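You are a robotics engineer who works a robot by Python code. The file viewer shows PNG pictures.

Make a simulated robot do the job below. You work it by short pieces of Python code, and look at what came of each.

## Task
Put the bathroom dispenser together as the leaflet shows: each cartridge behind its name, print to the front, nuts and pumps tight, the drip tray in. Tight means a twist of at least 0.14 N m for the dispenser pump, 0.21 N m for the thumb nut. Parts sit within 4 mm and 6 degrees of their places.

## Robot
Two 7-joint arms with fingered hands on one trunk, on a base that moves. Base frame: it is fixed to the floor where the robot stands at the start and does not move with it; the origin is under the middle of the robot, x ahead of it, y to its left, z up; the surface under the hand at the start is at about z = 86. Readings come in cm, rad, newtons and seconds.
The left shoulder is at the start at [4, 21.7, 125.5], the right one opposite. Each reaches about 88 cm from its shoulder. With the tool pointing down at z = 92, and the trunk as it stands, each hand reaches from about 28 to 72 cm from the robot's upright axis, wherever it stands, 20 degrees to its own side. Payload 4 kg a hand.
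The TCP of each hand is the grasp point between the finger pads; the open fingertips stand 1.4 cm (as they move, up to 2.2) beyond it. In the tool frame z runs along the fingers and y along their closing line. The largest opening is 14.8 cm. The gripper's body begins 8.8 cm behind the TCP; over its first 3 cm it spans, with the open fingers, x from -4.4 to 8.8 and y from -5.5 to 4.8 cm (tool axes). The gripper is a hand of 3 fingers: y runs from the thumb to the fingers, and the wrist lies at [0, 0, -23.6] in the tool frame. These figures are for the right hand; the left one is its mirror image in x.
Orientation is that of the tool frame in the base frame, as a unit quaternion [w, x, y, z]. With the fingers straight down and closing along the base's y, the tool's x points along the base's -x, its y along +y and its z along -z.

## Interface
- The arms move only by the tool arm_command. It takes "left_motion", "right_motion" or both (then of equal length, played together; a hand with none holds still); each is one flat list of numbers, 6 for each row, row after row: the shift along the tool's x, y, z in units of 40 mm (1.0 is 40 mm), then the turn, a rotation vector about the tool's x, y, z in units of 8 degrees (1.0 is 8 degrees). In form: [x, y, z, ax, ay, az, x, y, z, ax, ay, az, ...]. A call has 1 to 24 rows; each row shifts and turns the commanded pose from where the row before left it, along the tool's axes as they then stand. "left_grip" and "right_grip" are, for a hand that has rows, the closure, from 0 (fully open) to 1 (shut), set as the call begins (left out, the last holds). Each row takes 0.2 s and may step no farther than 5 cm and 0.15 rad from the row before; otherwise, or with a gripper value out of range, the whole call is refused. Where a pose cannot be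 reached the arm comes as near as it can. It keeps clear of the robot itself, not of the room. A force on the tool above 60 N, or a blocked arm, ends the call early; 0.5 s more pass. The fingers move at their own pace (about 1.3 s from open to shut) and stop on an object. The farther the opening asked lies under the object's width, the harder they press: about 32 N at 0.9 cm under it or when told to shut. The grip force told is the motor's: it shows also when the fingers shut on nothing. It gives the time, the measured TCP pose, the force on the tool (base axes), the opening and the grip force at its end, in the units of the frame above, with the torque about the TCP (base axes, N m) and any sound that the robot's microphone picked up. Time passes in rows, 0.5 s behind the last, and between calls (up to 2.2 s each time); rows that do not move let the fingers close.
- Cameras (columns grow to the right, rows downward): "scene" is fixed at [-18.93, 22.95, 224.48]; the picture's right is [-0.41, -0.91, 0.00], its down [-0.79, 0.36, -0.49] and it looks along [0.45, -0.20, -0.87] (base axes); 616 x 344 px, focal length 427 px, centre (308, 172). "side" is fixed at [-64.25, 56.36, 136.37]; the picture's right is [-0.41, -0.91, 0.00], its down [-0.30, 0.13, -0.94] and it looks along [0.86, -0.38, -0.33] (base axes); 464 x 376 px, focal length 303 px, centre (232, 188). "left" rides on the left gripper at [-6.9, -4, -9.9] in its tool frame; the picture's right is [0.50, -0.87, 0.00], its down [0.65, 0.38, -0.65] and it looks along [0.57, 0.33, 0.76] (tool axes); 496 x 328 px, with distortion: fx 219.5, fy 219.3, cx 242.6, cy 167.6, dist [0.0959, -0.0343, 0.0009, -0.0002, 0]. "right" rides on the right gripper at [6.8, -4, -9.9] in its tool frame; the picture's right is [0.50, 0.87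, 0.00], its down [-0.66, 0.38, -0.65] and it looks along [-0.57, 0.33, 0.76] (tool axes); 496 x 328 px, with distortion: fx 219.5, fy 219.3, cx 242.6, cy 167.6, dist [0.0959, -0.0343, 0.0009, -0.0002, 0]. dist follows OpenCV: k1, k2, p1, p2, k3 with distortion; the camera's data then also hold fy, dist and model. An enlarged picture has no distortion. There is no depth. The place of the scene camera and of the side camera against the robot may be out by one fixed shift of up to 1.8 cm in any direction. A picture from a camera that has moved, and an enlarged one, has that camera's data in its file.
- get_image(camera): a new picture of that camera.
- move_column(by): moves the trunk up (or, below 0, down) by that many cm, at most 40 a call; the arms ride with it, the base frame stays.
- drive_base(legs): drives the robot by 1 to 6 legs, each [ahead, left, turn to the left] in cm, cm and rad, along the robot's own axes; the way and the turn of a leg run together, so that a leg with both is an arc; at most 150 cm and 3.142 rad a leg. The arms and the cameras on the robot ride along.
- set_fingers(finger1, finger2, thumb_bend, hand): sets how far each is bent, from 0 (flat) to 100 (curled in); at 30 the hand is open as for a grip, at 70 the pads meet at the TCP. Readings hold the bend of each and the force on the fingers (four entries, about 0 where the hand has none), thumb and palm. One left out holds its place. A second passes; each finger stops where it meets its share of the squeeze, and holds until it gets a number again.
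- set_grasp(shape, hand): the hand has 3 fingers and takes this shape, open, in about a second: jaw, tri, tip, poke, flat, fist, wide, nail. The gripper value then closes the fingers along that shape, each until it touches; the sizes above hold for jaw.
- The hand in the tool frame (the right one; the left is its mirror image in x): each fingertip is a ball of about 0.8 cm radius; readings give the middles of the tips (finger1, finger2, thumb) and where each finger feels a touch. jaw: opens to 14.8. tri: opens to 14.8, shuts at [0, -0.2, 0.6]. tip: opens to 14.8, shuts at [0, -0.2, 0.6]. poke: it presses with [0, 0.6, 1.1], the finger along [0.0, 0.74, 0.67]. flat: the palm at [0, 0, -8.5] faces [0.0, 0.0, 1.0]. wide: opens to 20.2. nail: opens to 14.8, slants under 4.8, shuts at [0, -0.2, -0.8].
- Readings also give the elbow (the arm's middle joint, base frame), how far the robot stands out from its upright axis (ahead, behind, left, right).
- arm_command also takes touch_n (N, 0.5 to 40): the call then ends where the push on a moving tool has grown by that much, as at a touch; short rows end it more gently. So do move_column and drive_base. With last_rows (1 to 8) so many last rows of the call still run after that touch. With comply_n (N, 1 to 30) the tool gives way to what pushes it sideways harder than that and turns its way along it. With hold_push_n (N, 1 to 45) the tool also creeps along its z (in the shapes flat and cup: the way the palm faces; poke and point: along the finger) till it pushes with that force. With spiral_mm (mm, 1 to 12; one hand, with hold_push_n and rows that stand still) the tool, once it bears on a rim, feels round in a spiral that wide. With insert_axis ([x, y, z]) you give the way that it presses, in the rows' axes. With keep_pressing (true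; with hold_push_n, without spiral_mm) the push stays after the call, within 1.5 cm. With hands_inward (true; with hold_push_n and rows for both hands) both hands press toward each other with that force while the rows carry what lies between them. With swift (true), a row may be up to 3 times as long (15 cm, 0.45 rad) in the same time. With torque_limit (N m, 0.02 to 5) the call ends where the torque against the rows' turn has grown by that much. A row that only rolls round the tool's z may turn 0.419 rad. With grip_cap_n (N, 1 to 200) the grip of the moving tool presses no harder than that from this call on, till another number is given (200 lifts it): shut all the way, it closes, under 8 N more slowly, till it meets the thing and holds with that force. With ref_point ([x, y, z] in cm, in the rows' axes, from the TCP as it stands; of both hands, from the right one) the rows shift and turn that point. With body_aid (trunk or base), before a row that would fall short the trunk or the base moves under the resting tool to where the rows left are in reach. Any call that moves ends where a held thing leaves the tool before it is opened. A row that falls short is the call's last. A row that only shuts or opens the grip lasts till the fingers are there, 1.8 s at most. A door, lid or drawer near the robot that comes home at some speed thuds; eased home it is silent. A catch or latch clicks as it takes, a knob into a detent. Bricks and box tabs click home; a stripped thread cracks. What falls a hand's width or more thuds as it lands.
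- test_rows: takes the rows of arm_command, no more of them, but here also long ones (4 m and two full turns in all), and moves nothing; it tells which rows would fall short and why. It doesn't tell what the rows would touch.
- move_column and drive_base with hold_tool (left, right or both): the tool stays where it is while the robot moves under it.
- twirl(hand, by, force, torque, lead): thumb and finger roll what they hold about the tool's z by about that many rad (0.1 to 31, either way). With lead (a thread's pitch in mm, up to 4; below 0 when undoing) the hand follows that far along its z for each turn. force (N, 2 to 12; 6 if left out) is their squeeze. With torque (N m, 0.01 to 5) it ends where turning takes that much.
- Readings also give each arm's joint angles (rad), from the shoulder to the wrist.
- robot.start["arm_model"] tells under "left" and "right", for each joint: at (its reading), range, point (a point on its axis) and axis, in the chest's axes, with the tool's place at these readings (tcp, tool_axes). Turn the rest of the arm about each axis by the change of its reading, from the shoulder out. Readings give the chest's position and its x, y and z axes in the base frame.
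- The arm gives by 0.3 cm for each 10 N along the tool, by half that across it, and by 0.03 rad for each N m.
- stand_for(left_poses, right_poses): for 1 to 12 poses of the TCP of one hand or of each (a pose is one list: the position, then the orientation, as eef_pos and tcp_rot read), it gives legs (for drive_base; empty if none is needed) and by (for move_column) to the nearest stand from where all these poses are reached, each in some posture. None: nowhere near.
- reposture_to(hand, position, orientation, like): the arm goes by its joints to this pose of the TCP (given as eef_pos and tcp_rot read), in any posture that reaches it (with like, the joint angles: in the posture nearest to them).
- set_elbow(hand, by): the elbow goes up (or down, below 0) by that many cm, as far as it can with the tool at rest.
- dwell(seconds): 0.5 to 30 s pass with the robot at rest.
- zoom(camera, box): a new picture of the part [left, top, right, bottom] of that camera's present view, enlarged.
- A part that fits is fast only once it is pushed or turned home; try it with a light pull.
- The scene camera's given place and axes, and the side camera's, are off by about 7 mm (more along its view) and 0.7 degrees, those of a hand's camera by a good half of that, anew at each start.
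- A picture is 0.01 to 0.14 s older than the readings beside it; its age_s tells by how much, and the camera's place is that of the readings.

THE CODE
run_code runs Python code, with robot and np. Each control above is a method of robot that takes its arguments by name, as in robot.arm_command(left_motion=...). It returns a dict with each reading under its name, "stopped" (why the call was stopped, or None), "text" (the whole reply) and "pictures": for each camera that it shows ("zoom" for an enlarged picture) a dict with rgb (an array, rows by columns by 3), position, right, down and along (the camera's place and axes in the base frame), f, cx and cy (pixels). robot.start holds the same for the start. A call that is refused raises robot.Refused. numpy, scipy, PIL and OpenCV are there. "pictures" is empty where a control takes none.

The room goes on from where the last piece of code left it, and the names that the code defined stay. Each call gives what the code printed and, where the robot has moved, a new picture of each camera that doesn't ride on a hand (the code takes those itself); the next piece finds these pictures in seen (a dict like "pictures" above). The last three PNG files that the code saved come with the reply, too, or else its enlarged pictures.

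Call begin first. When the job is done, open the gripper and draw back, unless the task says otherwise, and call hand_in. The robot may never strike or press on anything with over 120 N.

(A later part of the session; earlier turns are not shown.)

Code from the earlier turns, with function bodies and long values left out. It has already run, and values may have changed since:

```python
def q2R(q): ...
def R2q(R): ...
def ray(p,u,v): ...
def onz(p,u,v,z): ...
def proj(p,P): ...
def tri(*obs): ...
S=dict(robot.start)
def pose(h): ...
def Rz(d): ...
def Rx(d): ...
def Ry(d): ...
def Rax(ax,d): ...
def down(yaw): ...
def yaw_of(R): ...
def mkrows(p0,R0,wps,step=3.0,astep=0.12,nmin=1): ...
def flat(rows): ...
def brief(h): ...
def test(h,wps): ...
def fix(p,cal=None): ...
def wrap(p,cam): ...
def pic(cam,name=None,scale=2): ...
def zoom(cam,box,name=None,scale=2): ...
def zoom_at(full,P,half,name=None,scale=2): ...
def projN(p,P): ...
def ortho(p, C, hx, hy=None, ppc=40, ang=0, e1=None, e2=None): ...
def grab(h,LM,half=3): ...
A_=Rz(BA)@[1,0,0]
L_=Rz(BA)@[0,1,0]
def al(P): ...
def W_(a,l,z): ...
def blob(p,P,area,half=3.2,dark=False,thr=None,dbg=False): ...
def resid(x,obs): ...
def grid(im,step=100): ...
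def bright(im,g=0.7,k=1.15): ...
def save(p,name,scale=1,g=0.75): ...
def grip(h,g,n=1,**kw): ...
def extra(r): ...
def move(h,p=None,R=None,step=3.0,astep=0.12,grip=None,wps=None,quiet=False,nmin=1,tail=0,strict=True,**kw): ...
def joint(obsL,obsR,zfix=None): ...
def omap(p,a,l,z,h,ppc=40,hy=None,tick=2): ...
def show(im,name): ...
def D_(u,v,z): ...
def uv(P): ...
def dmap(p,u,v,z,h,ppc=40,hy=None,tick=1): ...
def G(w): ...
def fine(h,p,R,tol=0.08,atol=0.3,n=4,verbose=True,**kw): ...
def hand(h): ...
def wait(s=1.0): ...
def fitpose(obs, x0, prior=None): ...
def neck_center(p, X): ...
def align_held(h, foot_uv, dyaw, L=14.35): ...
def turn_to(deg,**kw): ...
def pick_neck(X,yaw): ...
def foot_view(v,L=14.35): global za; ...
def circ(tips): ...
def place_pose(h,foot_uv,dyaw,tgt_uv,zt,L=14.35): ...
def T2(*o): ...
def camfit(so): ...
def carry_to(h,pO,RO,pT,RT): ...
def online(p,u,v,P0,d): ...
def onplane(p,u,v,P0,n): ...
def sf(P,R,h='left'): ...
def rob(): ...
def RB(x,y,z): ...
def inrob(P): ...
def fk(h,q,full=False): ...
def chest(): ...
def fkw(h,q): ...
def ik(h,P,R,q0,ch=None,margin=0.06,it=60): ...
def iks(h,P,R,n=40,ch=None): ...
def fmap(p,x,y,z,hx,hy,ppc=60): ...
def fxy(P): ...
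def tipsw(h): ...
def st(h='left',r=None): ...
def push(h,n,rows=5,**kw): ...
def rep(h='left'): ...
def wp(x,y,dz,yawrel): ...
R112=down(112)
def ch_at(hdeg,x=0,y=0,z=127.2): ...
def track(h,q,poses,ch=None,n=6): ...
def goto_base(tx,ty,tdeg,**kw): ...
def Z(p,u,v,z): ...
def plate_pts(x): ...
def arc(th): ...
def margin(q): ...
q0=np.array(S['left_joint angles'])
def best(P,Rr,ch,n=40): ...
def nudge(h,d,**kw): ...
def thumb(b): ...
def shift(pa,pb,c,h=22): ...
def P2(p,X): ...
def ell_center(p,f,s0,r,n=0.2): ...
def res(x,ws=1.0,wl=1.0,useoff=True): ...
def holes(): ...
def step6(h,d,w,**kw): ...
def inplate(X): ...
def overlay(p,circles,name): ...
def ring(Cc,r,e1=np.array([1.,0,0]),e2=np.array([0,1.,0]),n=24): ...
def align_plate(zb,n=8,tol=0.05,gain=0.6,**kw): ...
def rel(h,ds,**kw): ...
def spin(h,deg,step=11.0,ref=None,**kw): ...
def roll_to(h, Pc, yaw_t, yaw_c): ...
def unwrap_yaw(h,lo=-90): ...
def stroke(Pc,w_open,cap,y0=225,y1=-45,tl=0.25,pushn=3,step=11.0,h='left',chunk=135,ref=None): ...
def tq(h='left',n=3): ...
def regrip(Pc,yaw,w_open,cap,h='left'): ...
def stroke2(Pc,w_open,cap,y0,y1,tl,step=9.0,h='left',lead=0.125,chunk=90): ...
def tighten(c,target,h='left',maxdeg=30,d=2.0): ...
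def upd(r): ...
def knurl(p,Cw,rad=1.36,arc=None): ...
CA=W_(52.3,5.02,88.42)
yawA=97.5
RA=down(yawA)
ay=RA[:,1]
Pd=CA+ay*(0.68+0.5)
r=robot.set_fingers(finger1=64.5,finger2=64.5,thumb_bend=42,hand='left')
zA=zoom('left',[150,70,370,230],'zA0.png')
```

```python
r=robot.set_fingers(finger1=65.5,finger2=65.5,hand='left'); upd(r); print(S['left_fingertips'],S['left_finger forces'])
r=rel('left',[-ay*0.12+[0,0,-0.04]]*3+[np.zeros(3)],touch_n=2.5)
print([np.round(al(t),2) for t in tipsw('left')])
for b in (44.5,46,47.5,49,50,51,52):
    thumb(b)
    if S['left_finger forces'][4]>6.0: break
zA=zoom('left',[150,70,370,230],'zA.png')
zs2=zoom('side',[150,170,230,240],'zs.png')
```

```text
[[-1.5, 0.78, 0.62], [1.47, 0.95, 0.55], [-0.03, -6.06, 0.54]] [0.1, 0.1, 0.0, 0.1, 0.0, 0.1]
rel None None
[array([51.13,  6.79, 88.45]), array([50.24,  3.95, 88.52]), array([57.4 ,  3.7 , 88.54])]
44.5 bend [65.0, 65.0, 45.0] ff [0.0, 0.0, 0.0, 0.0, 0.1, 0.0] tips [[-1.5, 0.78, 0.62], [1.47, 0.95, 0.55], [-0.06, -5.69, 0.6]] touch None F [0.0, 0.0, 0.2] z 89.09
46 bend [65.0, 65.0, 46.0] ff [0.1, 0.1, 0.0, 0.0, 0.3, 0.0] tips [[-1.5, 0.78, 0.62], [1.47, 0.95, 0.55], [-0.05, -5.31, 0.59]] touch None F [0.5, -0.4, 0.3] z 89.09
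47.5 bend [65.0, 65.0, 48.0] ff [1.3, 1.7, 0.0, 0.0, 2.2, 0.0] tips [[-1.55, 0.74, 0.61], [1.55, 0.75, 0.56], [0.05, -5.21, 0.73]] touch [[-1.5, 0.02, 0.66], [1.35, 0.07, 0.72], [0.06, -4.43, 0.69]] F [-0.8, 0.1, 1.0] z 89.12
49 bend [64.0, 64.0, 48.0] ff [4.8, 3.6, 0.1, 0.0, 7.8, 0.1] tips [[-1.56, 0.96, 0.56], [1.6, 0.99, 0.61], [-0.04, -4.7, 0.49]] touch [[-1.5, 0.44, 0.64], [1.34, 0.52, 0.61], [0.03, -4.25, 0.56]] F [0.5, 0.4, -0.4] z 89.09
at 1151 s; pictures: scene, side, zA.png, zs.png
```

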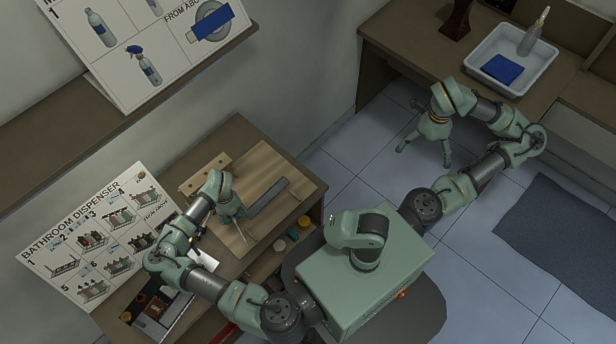

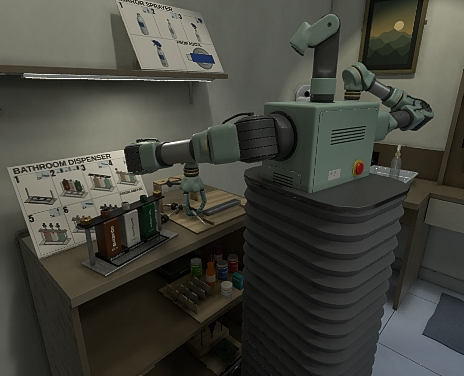

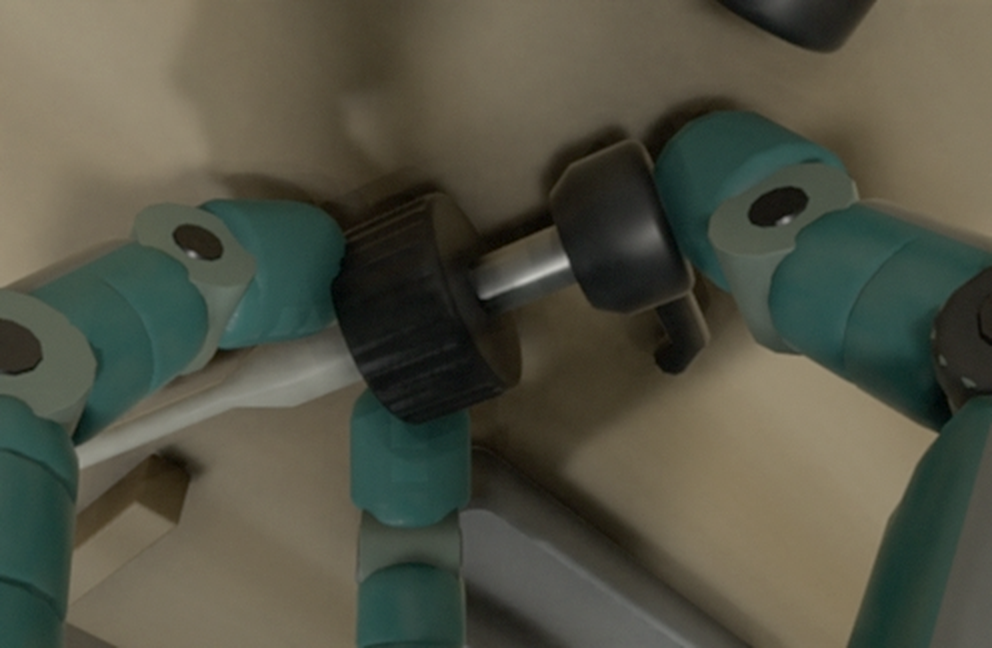

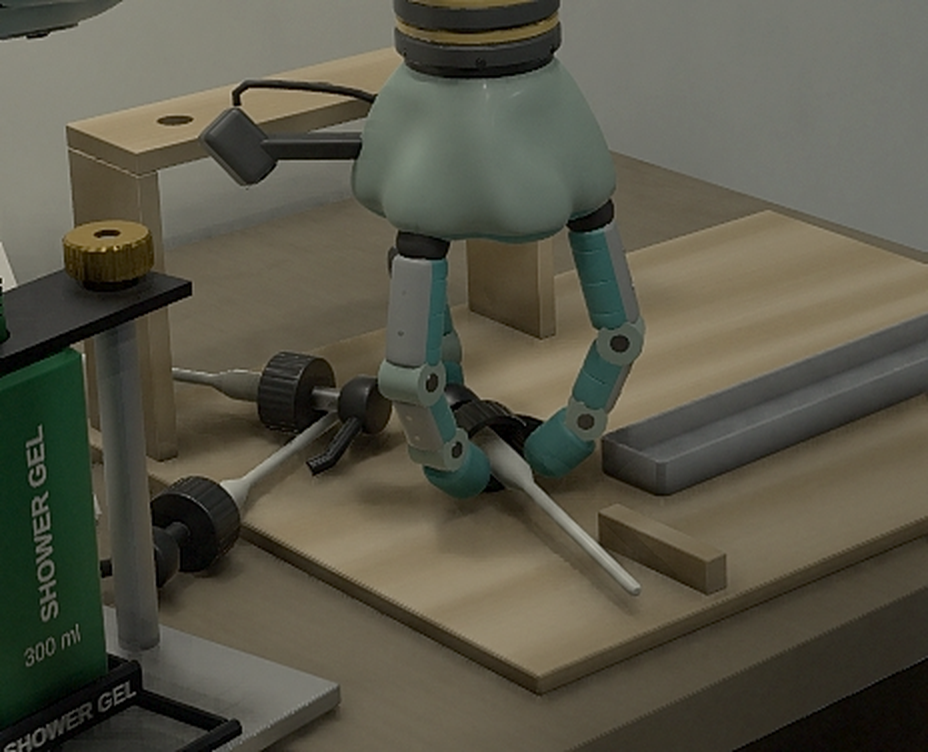

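```python
P,R=pose('left')
r=move('left',P+[0,0,3],RA,step=0.4); wait(1); rep()
zA=zoom('left',[10,70,370,310],'zA.png')
zs2=zoom('side',[150,170,230,240],'zs.png')
def Rins(phi):
    p=np.radians(phi); return np.array([[np.sin(p),0,np.cos(p)],[-np.cos(p),0,np.sin(p)],[0,-1,0]])
q0=np.array(S['left_joint angles'])
for (ba,bl,hdg,phi) in [(-8,-5,25,45),(-12,0,25,40),(-15,0,30,34),(-12,5,30,45),(-15,10,30,34),(-18,10,25,34),(-8,-5,35,55)]:
    b=W_(ba,bl,0); ch=ch_at(hdg,b[0],b[1],125.5)
    st0=(Rz(hdg)@np.array([46,14,0])+np.array([b[0],b[1],108]),down(hdg+85))
    q,ok=ik('left',st0[0],st0[1],q0,ch=ch)
    Ri=Rins(phi)
    o=track('left',q,[st0,(D_(-3,0,116),Ri),(D_(0,0,103),Ri),(D_(0,7.4,103),Ri),(D_(0,-7.4,103),Ri)],ch=ch,n=10)
    print(ba,bl,hdg,phi,ok)
    for q_,k in o: print('    ',q_,k,round(margin(q_),2))
```

```text
! ['stopped in row 5 (left hand): the held thing left the tool; the commanded pose is now the measured one']
left t 1152.6 p [45.84 24.27 90.23] yaw 97.9 tilt 0.1 F [-0.3, 1.2, -0.1] T [0.01, 0.0, -0.01] w 4.17 ff 0.4 q [1.337, 0.532, -1.574, 1.686, -2.34, 1.777, 0.517] elb [26.59, 44.73, 117.62] stop stopped in row 5 (left hand): the held thing left the tool; the commanded pose is now the measured one
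Traceback (most recent call last):
  File "code174", line 2, in <module>
    r=move('left',P+[0,0,3],RA,step=0.4); wait(1); rep()
  File "code17", line 20, in move
    raise RuntimeError('not reached %.2f cm %.1f deg %s'%(err,ea,r['stopped']))
RuntimeError: not reached 1.87 cm 0.4 deg stopped in row 5 (left hand): the held thing left the tool; the commanded pose is now the measured one
at 1153 s; pictures: scene, side
```

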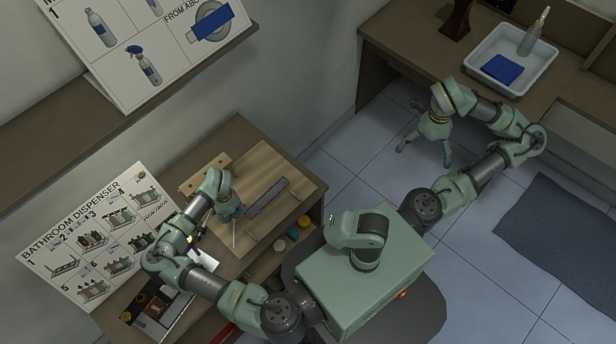

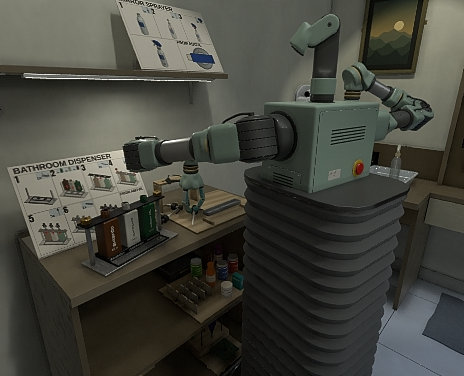

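```python
wait(0.5); rep()
zA=zoom('left',[100,50,400,260],'zA.png')
zs2=zoom('side',[150,170,230,240],'zs.png')
```

```text
t 1153.5 P [45.87, 24.23, 90.21] F [-0.08, -0.1, 0.7] T [-0.02, -0.01, -0.08] w 4.18 ff [0.0, 0.4, 0.0, 0.1, 0.1, 0.0] tips [[-1.5, 0.77, 0.61], [0.52, 0.99, 0.29], [-0.01, -4.66, 0.6]] touch [None, [0.51, 0.55, 1.2], None]
at 1153 s; pictures: scene, side, zA.png, zs.png
```

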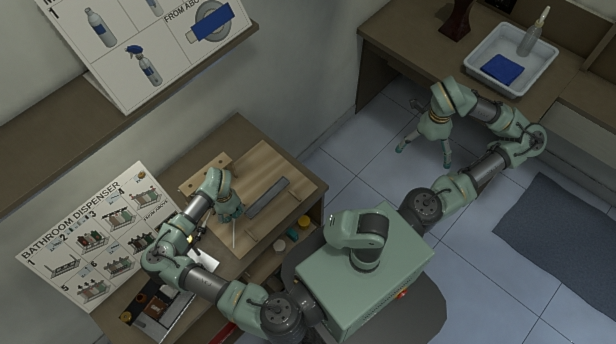

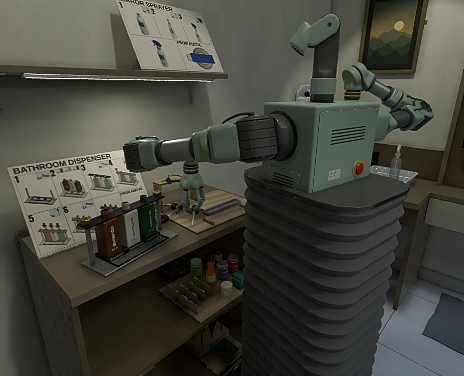

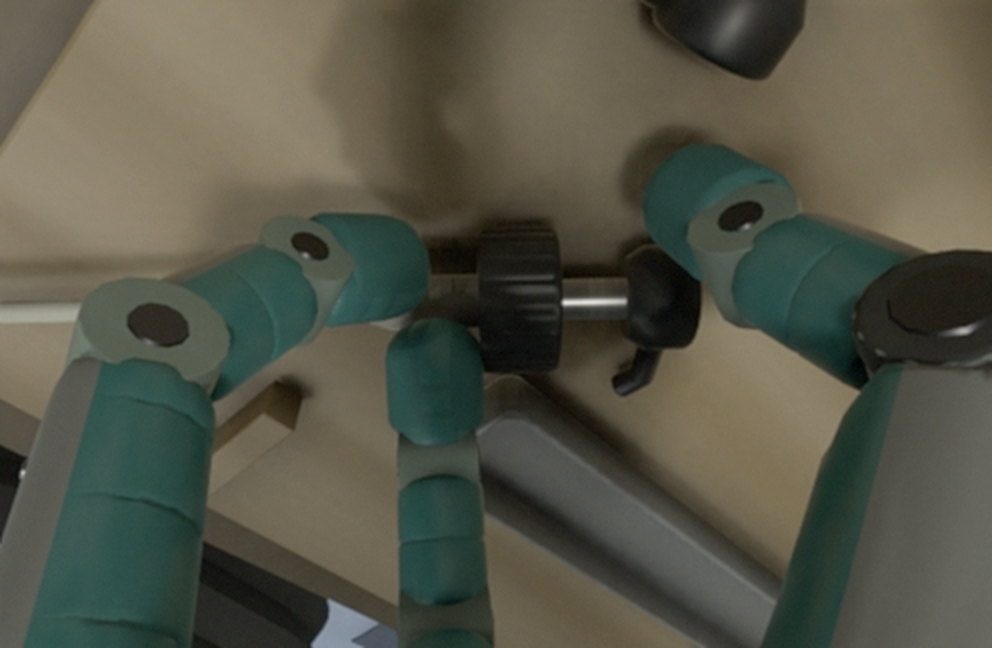

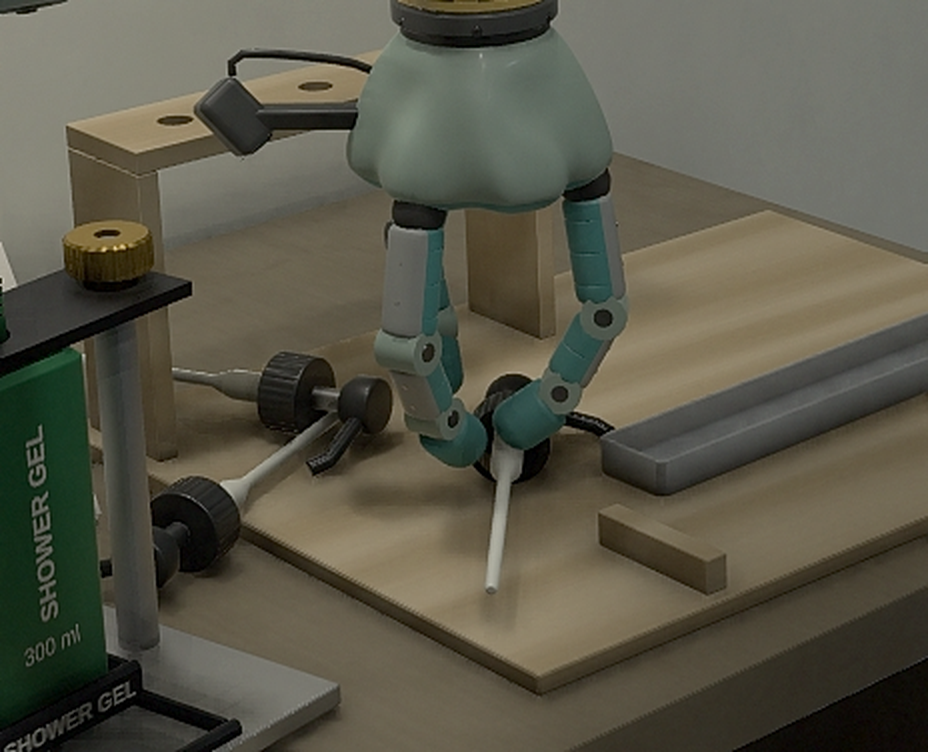

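```python
P,R=pose('left')
r=move('left',P+[0,0,4],RA,step=0.5)
r=robot.set_grasp(shape='jaw',hand='left'); upd(r)
r=move('left',W_(47,0,99),down(112),step=2)
pA=pic('left','l3.png',2)
zA=zoom('left',[100,0,400,200])
show(omap(zA,51,3,88.42,9,ppc=50,hy=8),'m.png')
zs2=zoom('side',[150,170,230,240],'zs.png')
```

```text
left t 1155.5 p [45.93 24.15 94.18] yaw 97.4 tilt 0.3 F [0.1, 0.3, 0.1] T [0.04, -0.03, -0.02] w 4.18 ff 0.1 q [1.414, 0.539, -1.564, 1.719, -2.299, 1.836, 0.497] elb [27.04, 44.82, 119.8] stop None
left t 1158.0 p [43.54 17.66 99.06] yaw 111.9 tilt 0.1 F [0.5, -0.4, 0.1] T [-0.03, 0.02, 0.02] w 14.68 ff 0.2 q [1.459, 0.438, -1.492, 1.843, -2.321, 1.993, 0.888] elb [29.26, 42.0, 121.48] stop None
at 1158 s; pictures: scene, side, l3.png, m.png, zs.png
```

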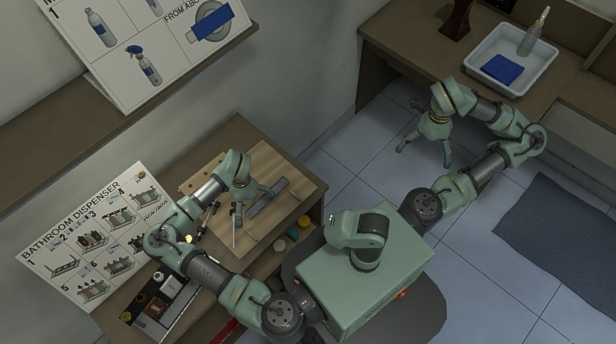

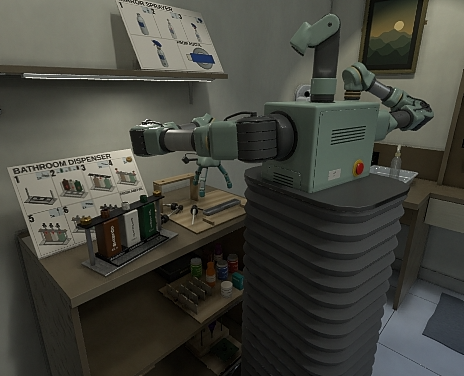

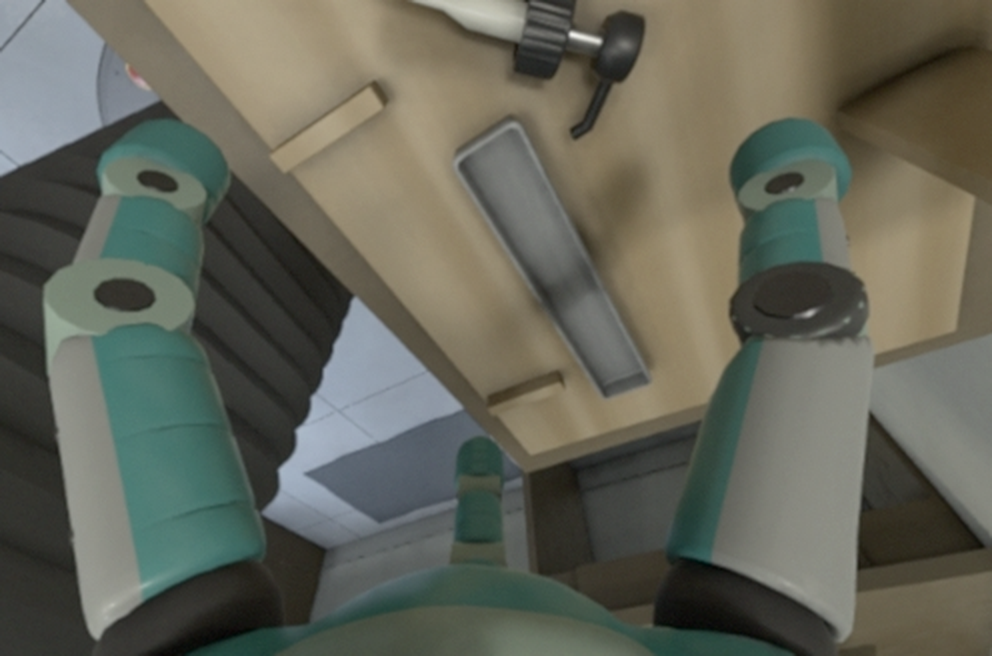

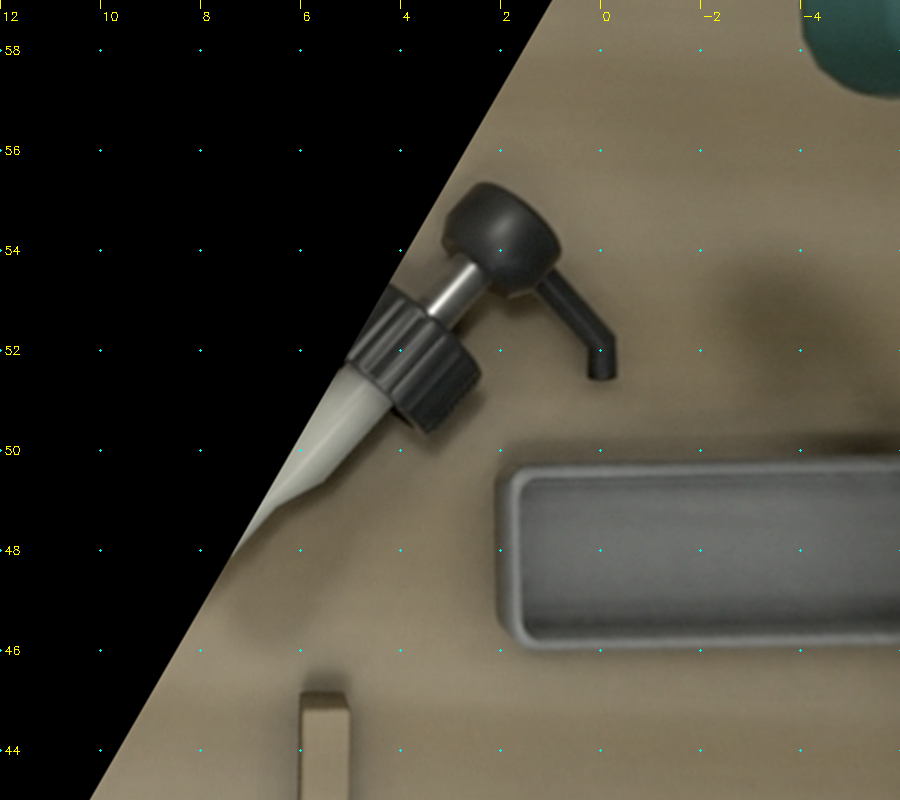

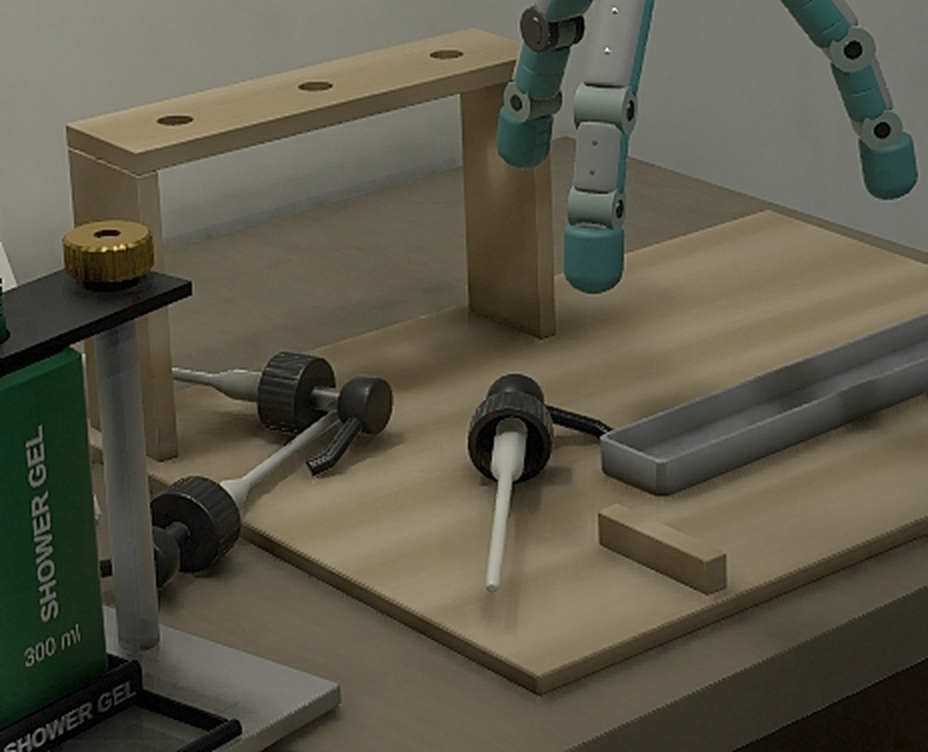

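```python
Pth=W_(48.2-8.2,-15.3,88.85)
t=test('left',[(Pth+[0,0,5],R112),(Pth,R112),(Pth-L_*4.8,R112)])['text']; print(t); assert t.startswith('every')
r=move('left',wps=[(Pth+[0,0,6],R112),(Pth+[0,0,3],R112)],step=3)
fine('left',Pth+[0,0,3],R112,n=2)
r=move('left',Pth,R112,step=0.4,touch_n=2.5,strict=False); assert r['stopped'] is None
r=move('left',Pth-L_*4.8,R112,step=0.3,touch_n=3,strict=False)
P,R=pose('left')
r=move('left',wps=[(P+L_*0.8,R112),(P+L_*0.8+[0,0,5],R112)],step=0.8)
CA=W_(51.9,4.0,88.42); yawA=22+139.6-180; RA=down(yawA); ax=RA[:,0]; ay=RA[:,1]
print(ax@A_,ax@L_)
path=[(W_(46,-5,102),down(80)),(W_(49,0,102),down(20)),(CA+[0,0,8],RA)]
t=test('left',path+[(CA+[0,0,0.6],RA)])['text']; print(t); assert t.startswith('every')
r=move('left',wps=path,step=2.5,grip=G(4.5))
r=robot.set_fingers(finger1=56,finger2=61.3,thumb_bend=56,hand='left'); upd(r); wait(0.5)
print(S['left_fingertips'],S['left_bend'])
r=move('left',CA+ax*(-0.13)+ay*0.45+[0,0,5.5],RA,step=1,touch_n=3)
zA=zoom('left',[100,20,380,220],'zA.png')
show(omap(zA,51,4,88.42,6,ppc=70,hy=6,tick=1),'m.png')
zs2=zoom('side',[150,160,230,235],'zs.png')
```

```text
every row is in reach
left fingertips at the last pose, as now bent (base frame): [[38.2, 1.4, 88.4], [43.5, -11.7, 88.4], [52.3, -0.5, 88.4]]
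left t 1160.0 p [42.87  0.85 91.82] yaw 111.9 tilt 0.4 F [-0.3, 0.5, -0.7] T [0.04, -0.04, -0.04] w 14.68 ff 0.1 q [1.307, 0.024, -1.548, 1.634, -2.466, 1.943, 1.119] elb [33.92, 27.68, 115.61] stop None
fine 1 err [-0.089 -0.178  0.12 ] ang 0.49 F [0.0, 0.2, 0.8]
left t 1163.8 p [42.81  0.9  89.03] yaw 112.0 tilt 0.3 F [0.6, -0.2, 0.3] T [-0.02, -0.01, -0.01] w 14.68 ff 0.1 q [1.258, 0.017, -1.578, 1.595, -2.489, 1.897, 1.117] elb [33.67, 27.47, 113.91] stop None
left t 1167.7 p [44.55 -3.75 88.66] yaw 112.0 tilt 0.3 F [0.0, -0.3, 0.4] T [-0.01, 0.0, -0.02] w 14.55 ff 0.0 q [1.26, -0.12, -1.58, 1.405, -2.473, 1.873, 1.082] elb [34.03, 22.57, 114.03] stop None
left t 1169.7 p [44.26 -2.96 93.67] yaw 111.9 tilt 0.3 F [0.4, -0.2, 0.0] T [-0.03, 0.0, 0.0] w 14.53 ff 0.0 q [1.358, -0.094, -1.548, 1.497, -2.428, 1.944, 1.101] elb [34.9, 23.6, 117.34] stop None
-0.7615383075367368 0.648119901063131
every row is in reach
left fingertips at the last pose, as now bent (base frame): [[54.7, 24.8, 88.5], [41.2, 29.2, 88.4], [44.1, 15.3, 88.5]]
left t 1174.9 p [46.75 23.14 96.39] yaw -18.3 tilt 0.3 F [0.7, -0.1, 0.0] T [0.0, -0.03, 0.01] w 4.29 ff 0.2 q [1.639, 0.49, -1.826, 1.695, -2.011, 1.597, -1.407] elb [28.39, 43.69, 126.4] stop None
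[[-2.83, 1.7, 0.63], [2.22, 1.22, 0.62], [-0.02, -3.4, 0.59]] [56.0, 61.0, 56.0]
left t 1178.1 p [46.72 23.49 93.82] yaw -18.3 tilt 0.1 F [-0.3, 0.2, -0.4] T [0.06, -0.03, 0.05] w 4.37 ff 0.0 q [1.593, 0.489, -1.843, 1.681, -2.044, 1.557, -1.393] elb [28.69, 43.62, 124.52] stop None
at 1178 s; pictures: scene, side, zA.png, m.png, zs.png
```

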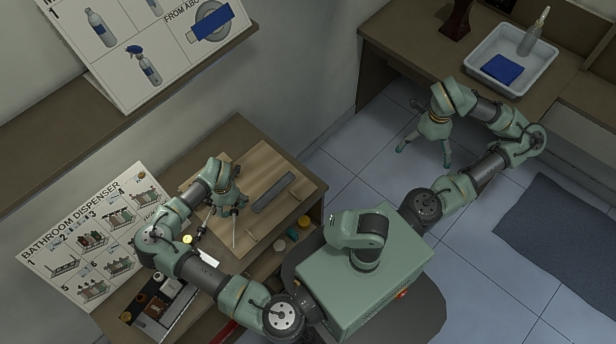

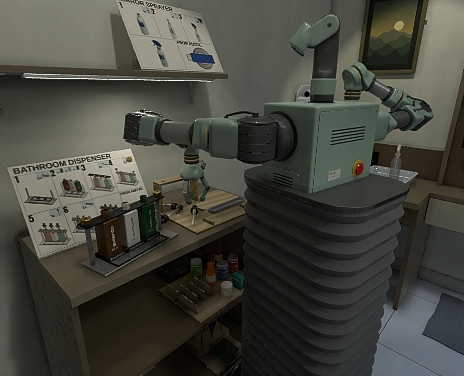

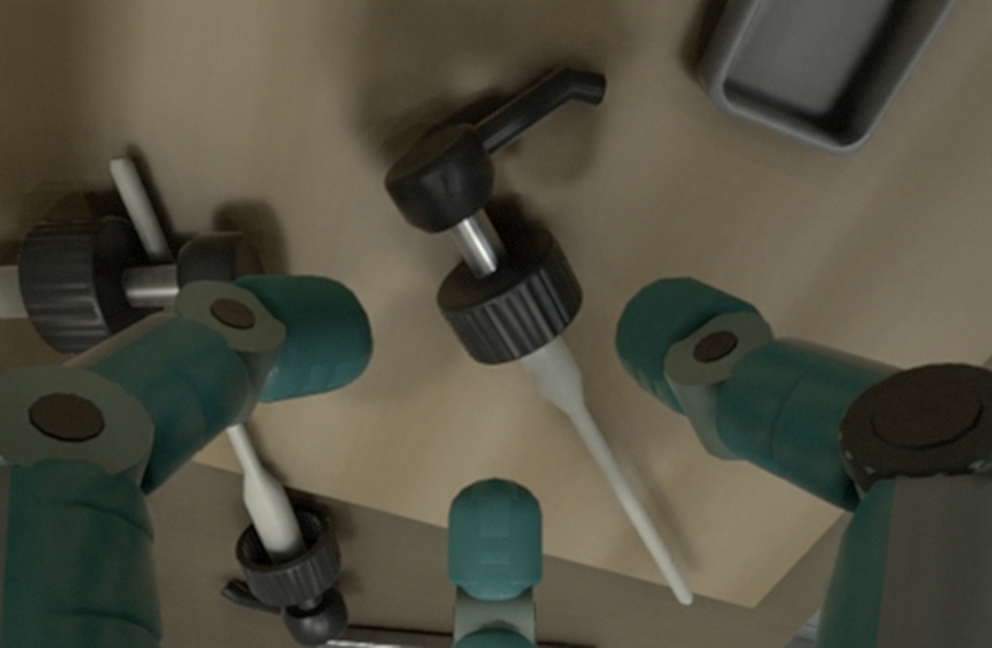

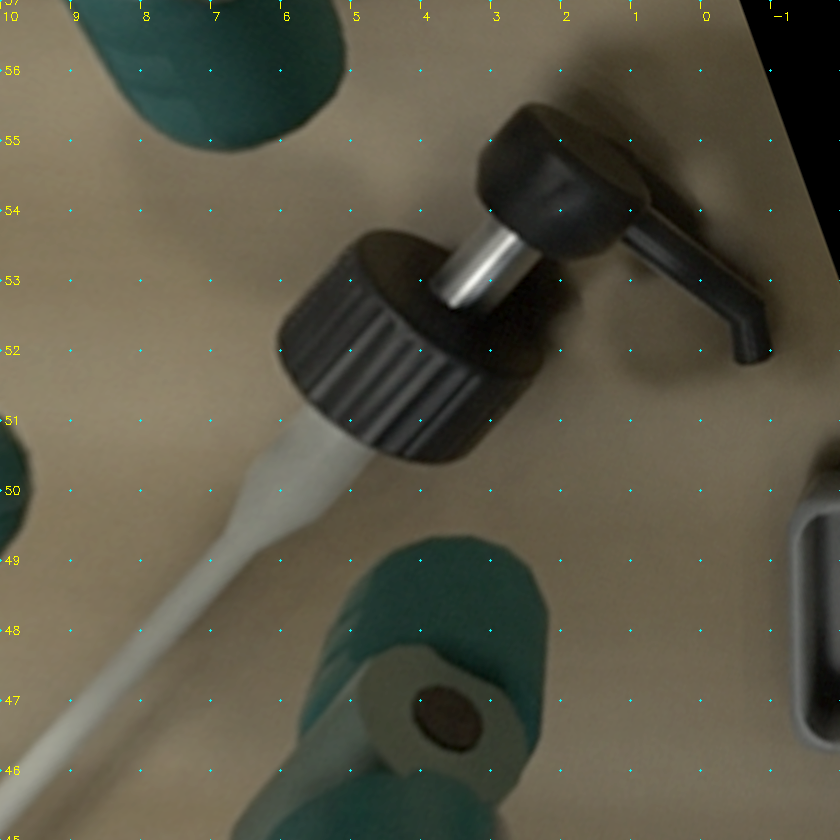

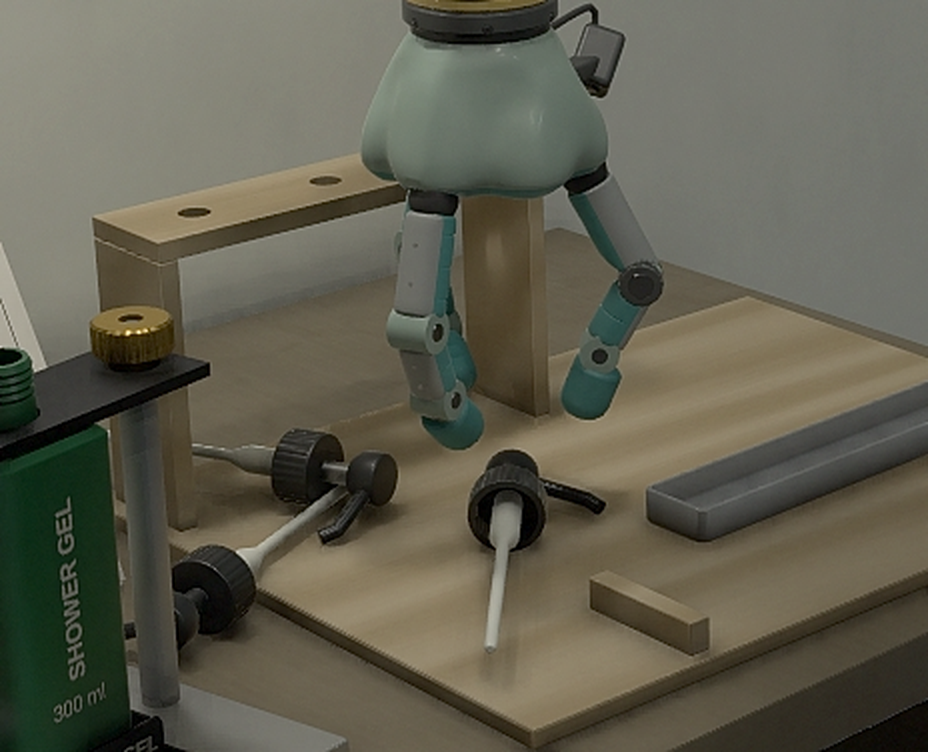

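```python
def xgrasp_down(C,yaw,zt,h='left'):
    Rr=down(yaw); ax=Rr[:,0]; ay=Rr[:,1]
    Pd=C+ax*(-0.15)+ay*0.6; Pd[2]=zt
    r=move(h,Pd+[0,0,2.8],Rr,step=0.6,touch_n=2.5,strict=False); assert r['stopped'] is None
    fine(h,Pd+[0,0,2.8],Rr,n=2)
    r=move(h,Pd,Rr,step=0.25,touch_n=2.0,strict=False); assert r['stopped'] is None
    print([np.round(al(t),2) for t in tipsw(h)],S[h+'_finger forces'])
    return Rr
CA=W_(52.0,4.07,88.42); yawA=22+139-180
RA=xgrasp_down(CA,yawA,89.0); ay=RA[:,1]
dzc=88.42-np.mean([t[2] for t in tipsw('left')])
r=rel('left',[-ay*0.14+[0,0,dzc*0.2]]*3+[np.zeros(3)],touch_n=2.5)
print([np.round(al(t),2) for t in tipsw('left')],S['left_finger forces'])
zA=zoom('left',[150,70,370,230],'zA0.png')
for b in (59,61,62.5,64,65,66):
    thumb(b)
    if S['left_finger forces'][4]>7.0: break
zA=zoom('left',[150,70,370,230],'zA.png')
zs2=zoom('side',[150,170,230,240],'zs.png')
```

```text
left t 1179.4 p [47.11 23.98 91.76] yaw -18.8 tilt 0.1 F [0.2, -0.1, 0.2] T [0.0, -0.03, 0.01] w 4.37 ff 0.0 q [1.557, 0.482, -1.854, 1.646, -2.056, 1.525, -1.408] elb [28.55, 43.72, 123.3] stop None
fine 1 err [0.074 0.018 0.11 ] ang 0.50 F [0.6, 0.0, 0.3]
left t 1183.7 p [46.84 23.81 89.09] yaw -18.9 tilt 0.5 F [-0.1, -0.6, 1.0] T [0.0, 0.0, 0.0] w 4.37 ff 0.2 q [1.504, 0.468, -1.866, 1.614, -2.073, 1.485, -1.401] elb [28.68, 42.99, 121.76] stop None
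[array([55.6 ,  3.97, 88.44]), array([51.46,  6.91, 88.49]), array([50.14,  1.95, 88.5 ])] [0.0, 0.0, 0.0, 0.1, 0.1, 0.0]
rel None None
[array([55.4 ,  3.64, 88.33]), array([51.28,  6.59, 88.38]), array([49.93,  1.63, 88.39])] [0.1, 0.0, 0.0, 0.0, 0.1, 0.0]
59 bend [56.0, 61.0, 59.0] ff [0.0, 0.1, 0.0, 0.2, 0.0, 0.0] tips [[-2.83, 1.7, 0.63], [2.22, 1.22, 0.62], [-0.06, -2.86, 0.6]] touch None F [-0.4, -0.1, -0.4] z 88.97
61 bend [56.0, 61.0, 61.0] ff [0.3, 0.3, 0.0, 0.1, 0.4, 0.1] tips [[-2.83, 1.7, 0.63], [2.22, 1.22, 0.62], [-0.05, -2.41, 0.47]] touch [None, None, [0.06, -1.76, 0.65]] F [0.5, 0.8, -0.4] z 88.97
62.5 bend [56.0, 62.0, 60.0] ff [0.8, 1.3, 0.1, 0.0, 2.2, 0.1] tips [[-3.0, 1.5, 0.58], [2.18, 1.12, 0.58], [0.0, -2.44, 0.42]] touch [[-2.93, 0.78, 0.4], [2.14, 0.36, 0.55], [-0.04, -1.81, 0.54]] F [-0.3, -0.2, -0.2] z 88.96
64 bend [56.0, 61.0, 66.0] ff [3.7, 4.0, 0.1, 0.1, 6.4, 0.0] tips [[-2.99, 1.64, 0.59], [2.08, 1.3, 0.49], [-0.04, -2.14, 0.89]] touch [[-2.9, 0.98, 0.51], [2.11, 0.79, 0.58], [0.02, -1.58, 0.69]] F [0.9, 0.6, 1.7] z 89.01
65 bend [55.0, 61.0, 66.0] ff [4.5, 5.4, 0.0, 0.0, 9.9, 0.0] tips [[-3.0, 1.79, 0.6], [2.08, 1.44, 0.65], [0.06, -1.85, 0.74]] touch [[-2.83, 1.27, 0.53], [2.21, 0.84, 0.52], [-0.02, -1.36, 0.59]] F [0.0, 0.1, 1.1] z 88.97
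at 1191 s; pictures: scene, side, zA0.png, zA.png, zs.png
```

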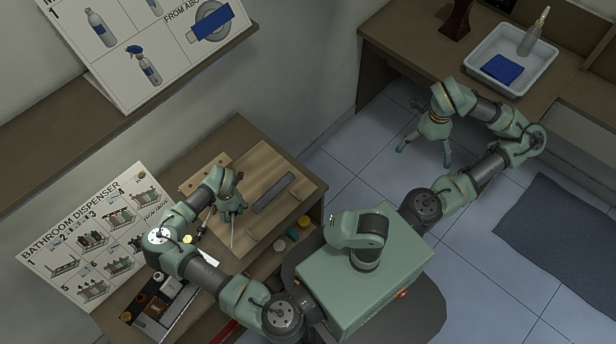

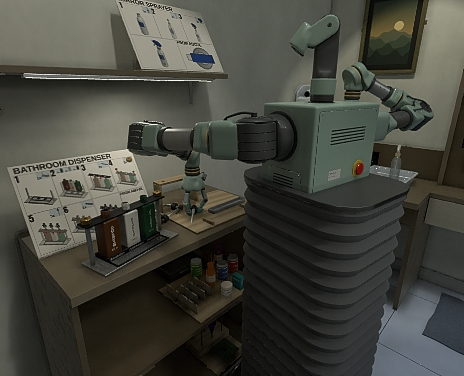

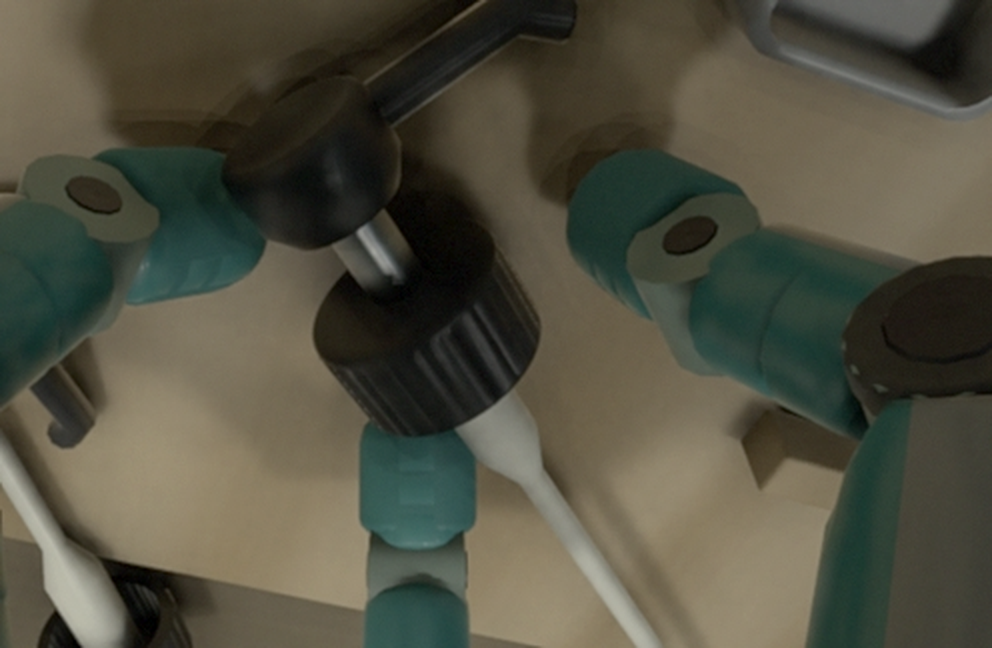

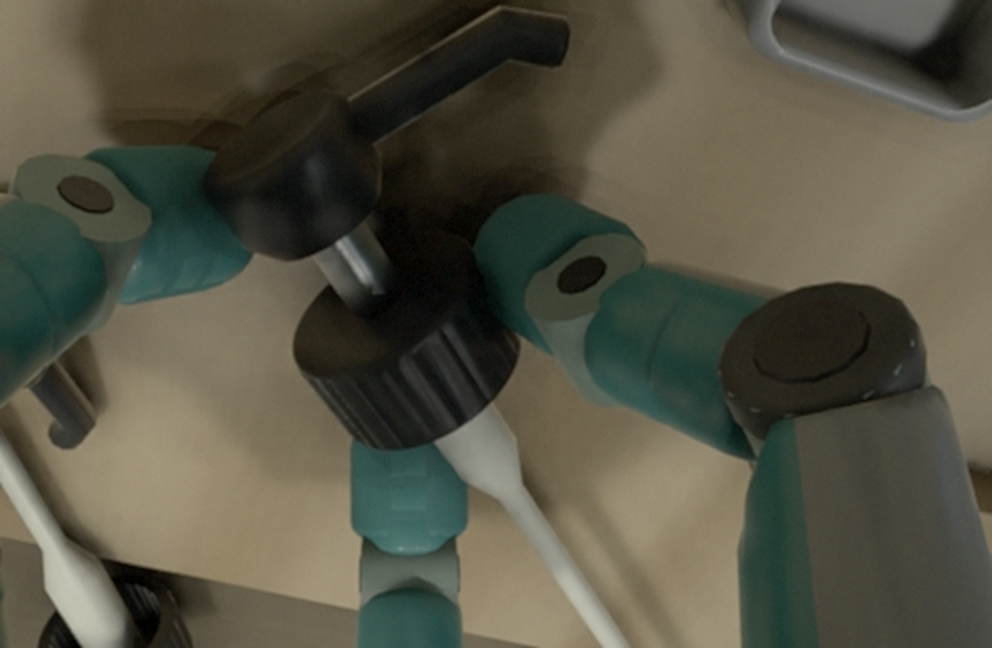

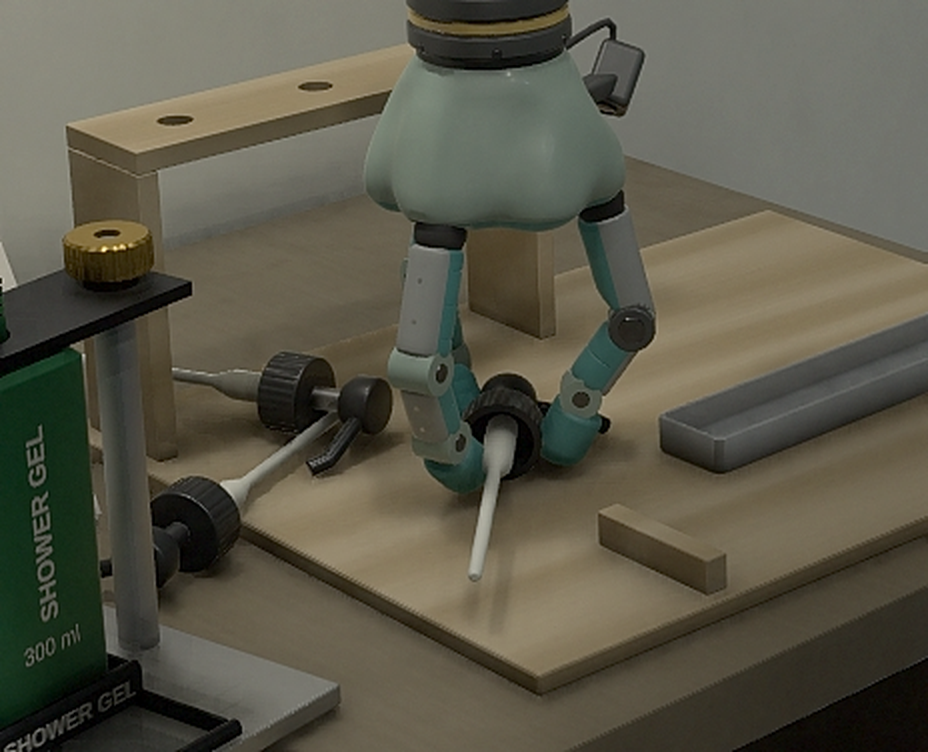

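```python
P,R=pose('left')
r=move('left',P+[0,0,1.5],RA,step=0.3,strict=False); wait(1); rep()
za=zoom('left',[150,70,370,270],'zA0.png')
if S['left_finger forces'][4]>5:
    wait(12); rep()
zb=zoom('left',[150,70,370,270],'zA.png')
zs2=zoom('side',[150,170,230,240],'zs.png')
```

```text
left t 1192.4 p [46.78 23.39 90.45] yaw -19.0 tilt 0.4 F [-0.2, -0.1, -0.8] T [0.0, -0.01, -0.02] w 3.23 ff 11.4 q [1.532, 0.475, -1.862, 1.655, -2.079, 1.499, -1.375] elb [28.64, 43.12, 122.73] stop None
t 1193.4 P [46.8, 23.36, 90.4] F [-0.01, 0.05, -0.06] T [-0.01, 0.01, 0.0] w 3.23 ff [5.0, 6.1, 0.0, 0.0, 11.2, 0.0] tips [[-3.02, 1.8, 0.63], [2.08, 1.31, 0.68], [0.06, -1.85, 0.74]] touch [[-2.92, 1.2, 0.49], [2.15, 0.82, 0.7], [0.03, -1.37, 0.63]]
t 1205.4 P [46.8, 23.36, 90.41] F [0.01, -0.03, -0.21] T [0.03, -0.02, -0.01] w 3.23 ff [5.1, 6.2, 0.0, 0.1, 11.3, 0.0] tips [[-3.02, 1.8, 0.63], [2.08, 1.31, 0.68], [0.06, -1.85, 0.74]] touch [[-2.85, 1.19, 0.51], [2.04, 0.84, 0.59], [-0.05, -1.39, 0.57]]
at 1205 s; pictures: scene, side, zA0.png, zA.png, zs.png
```

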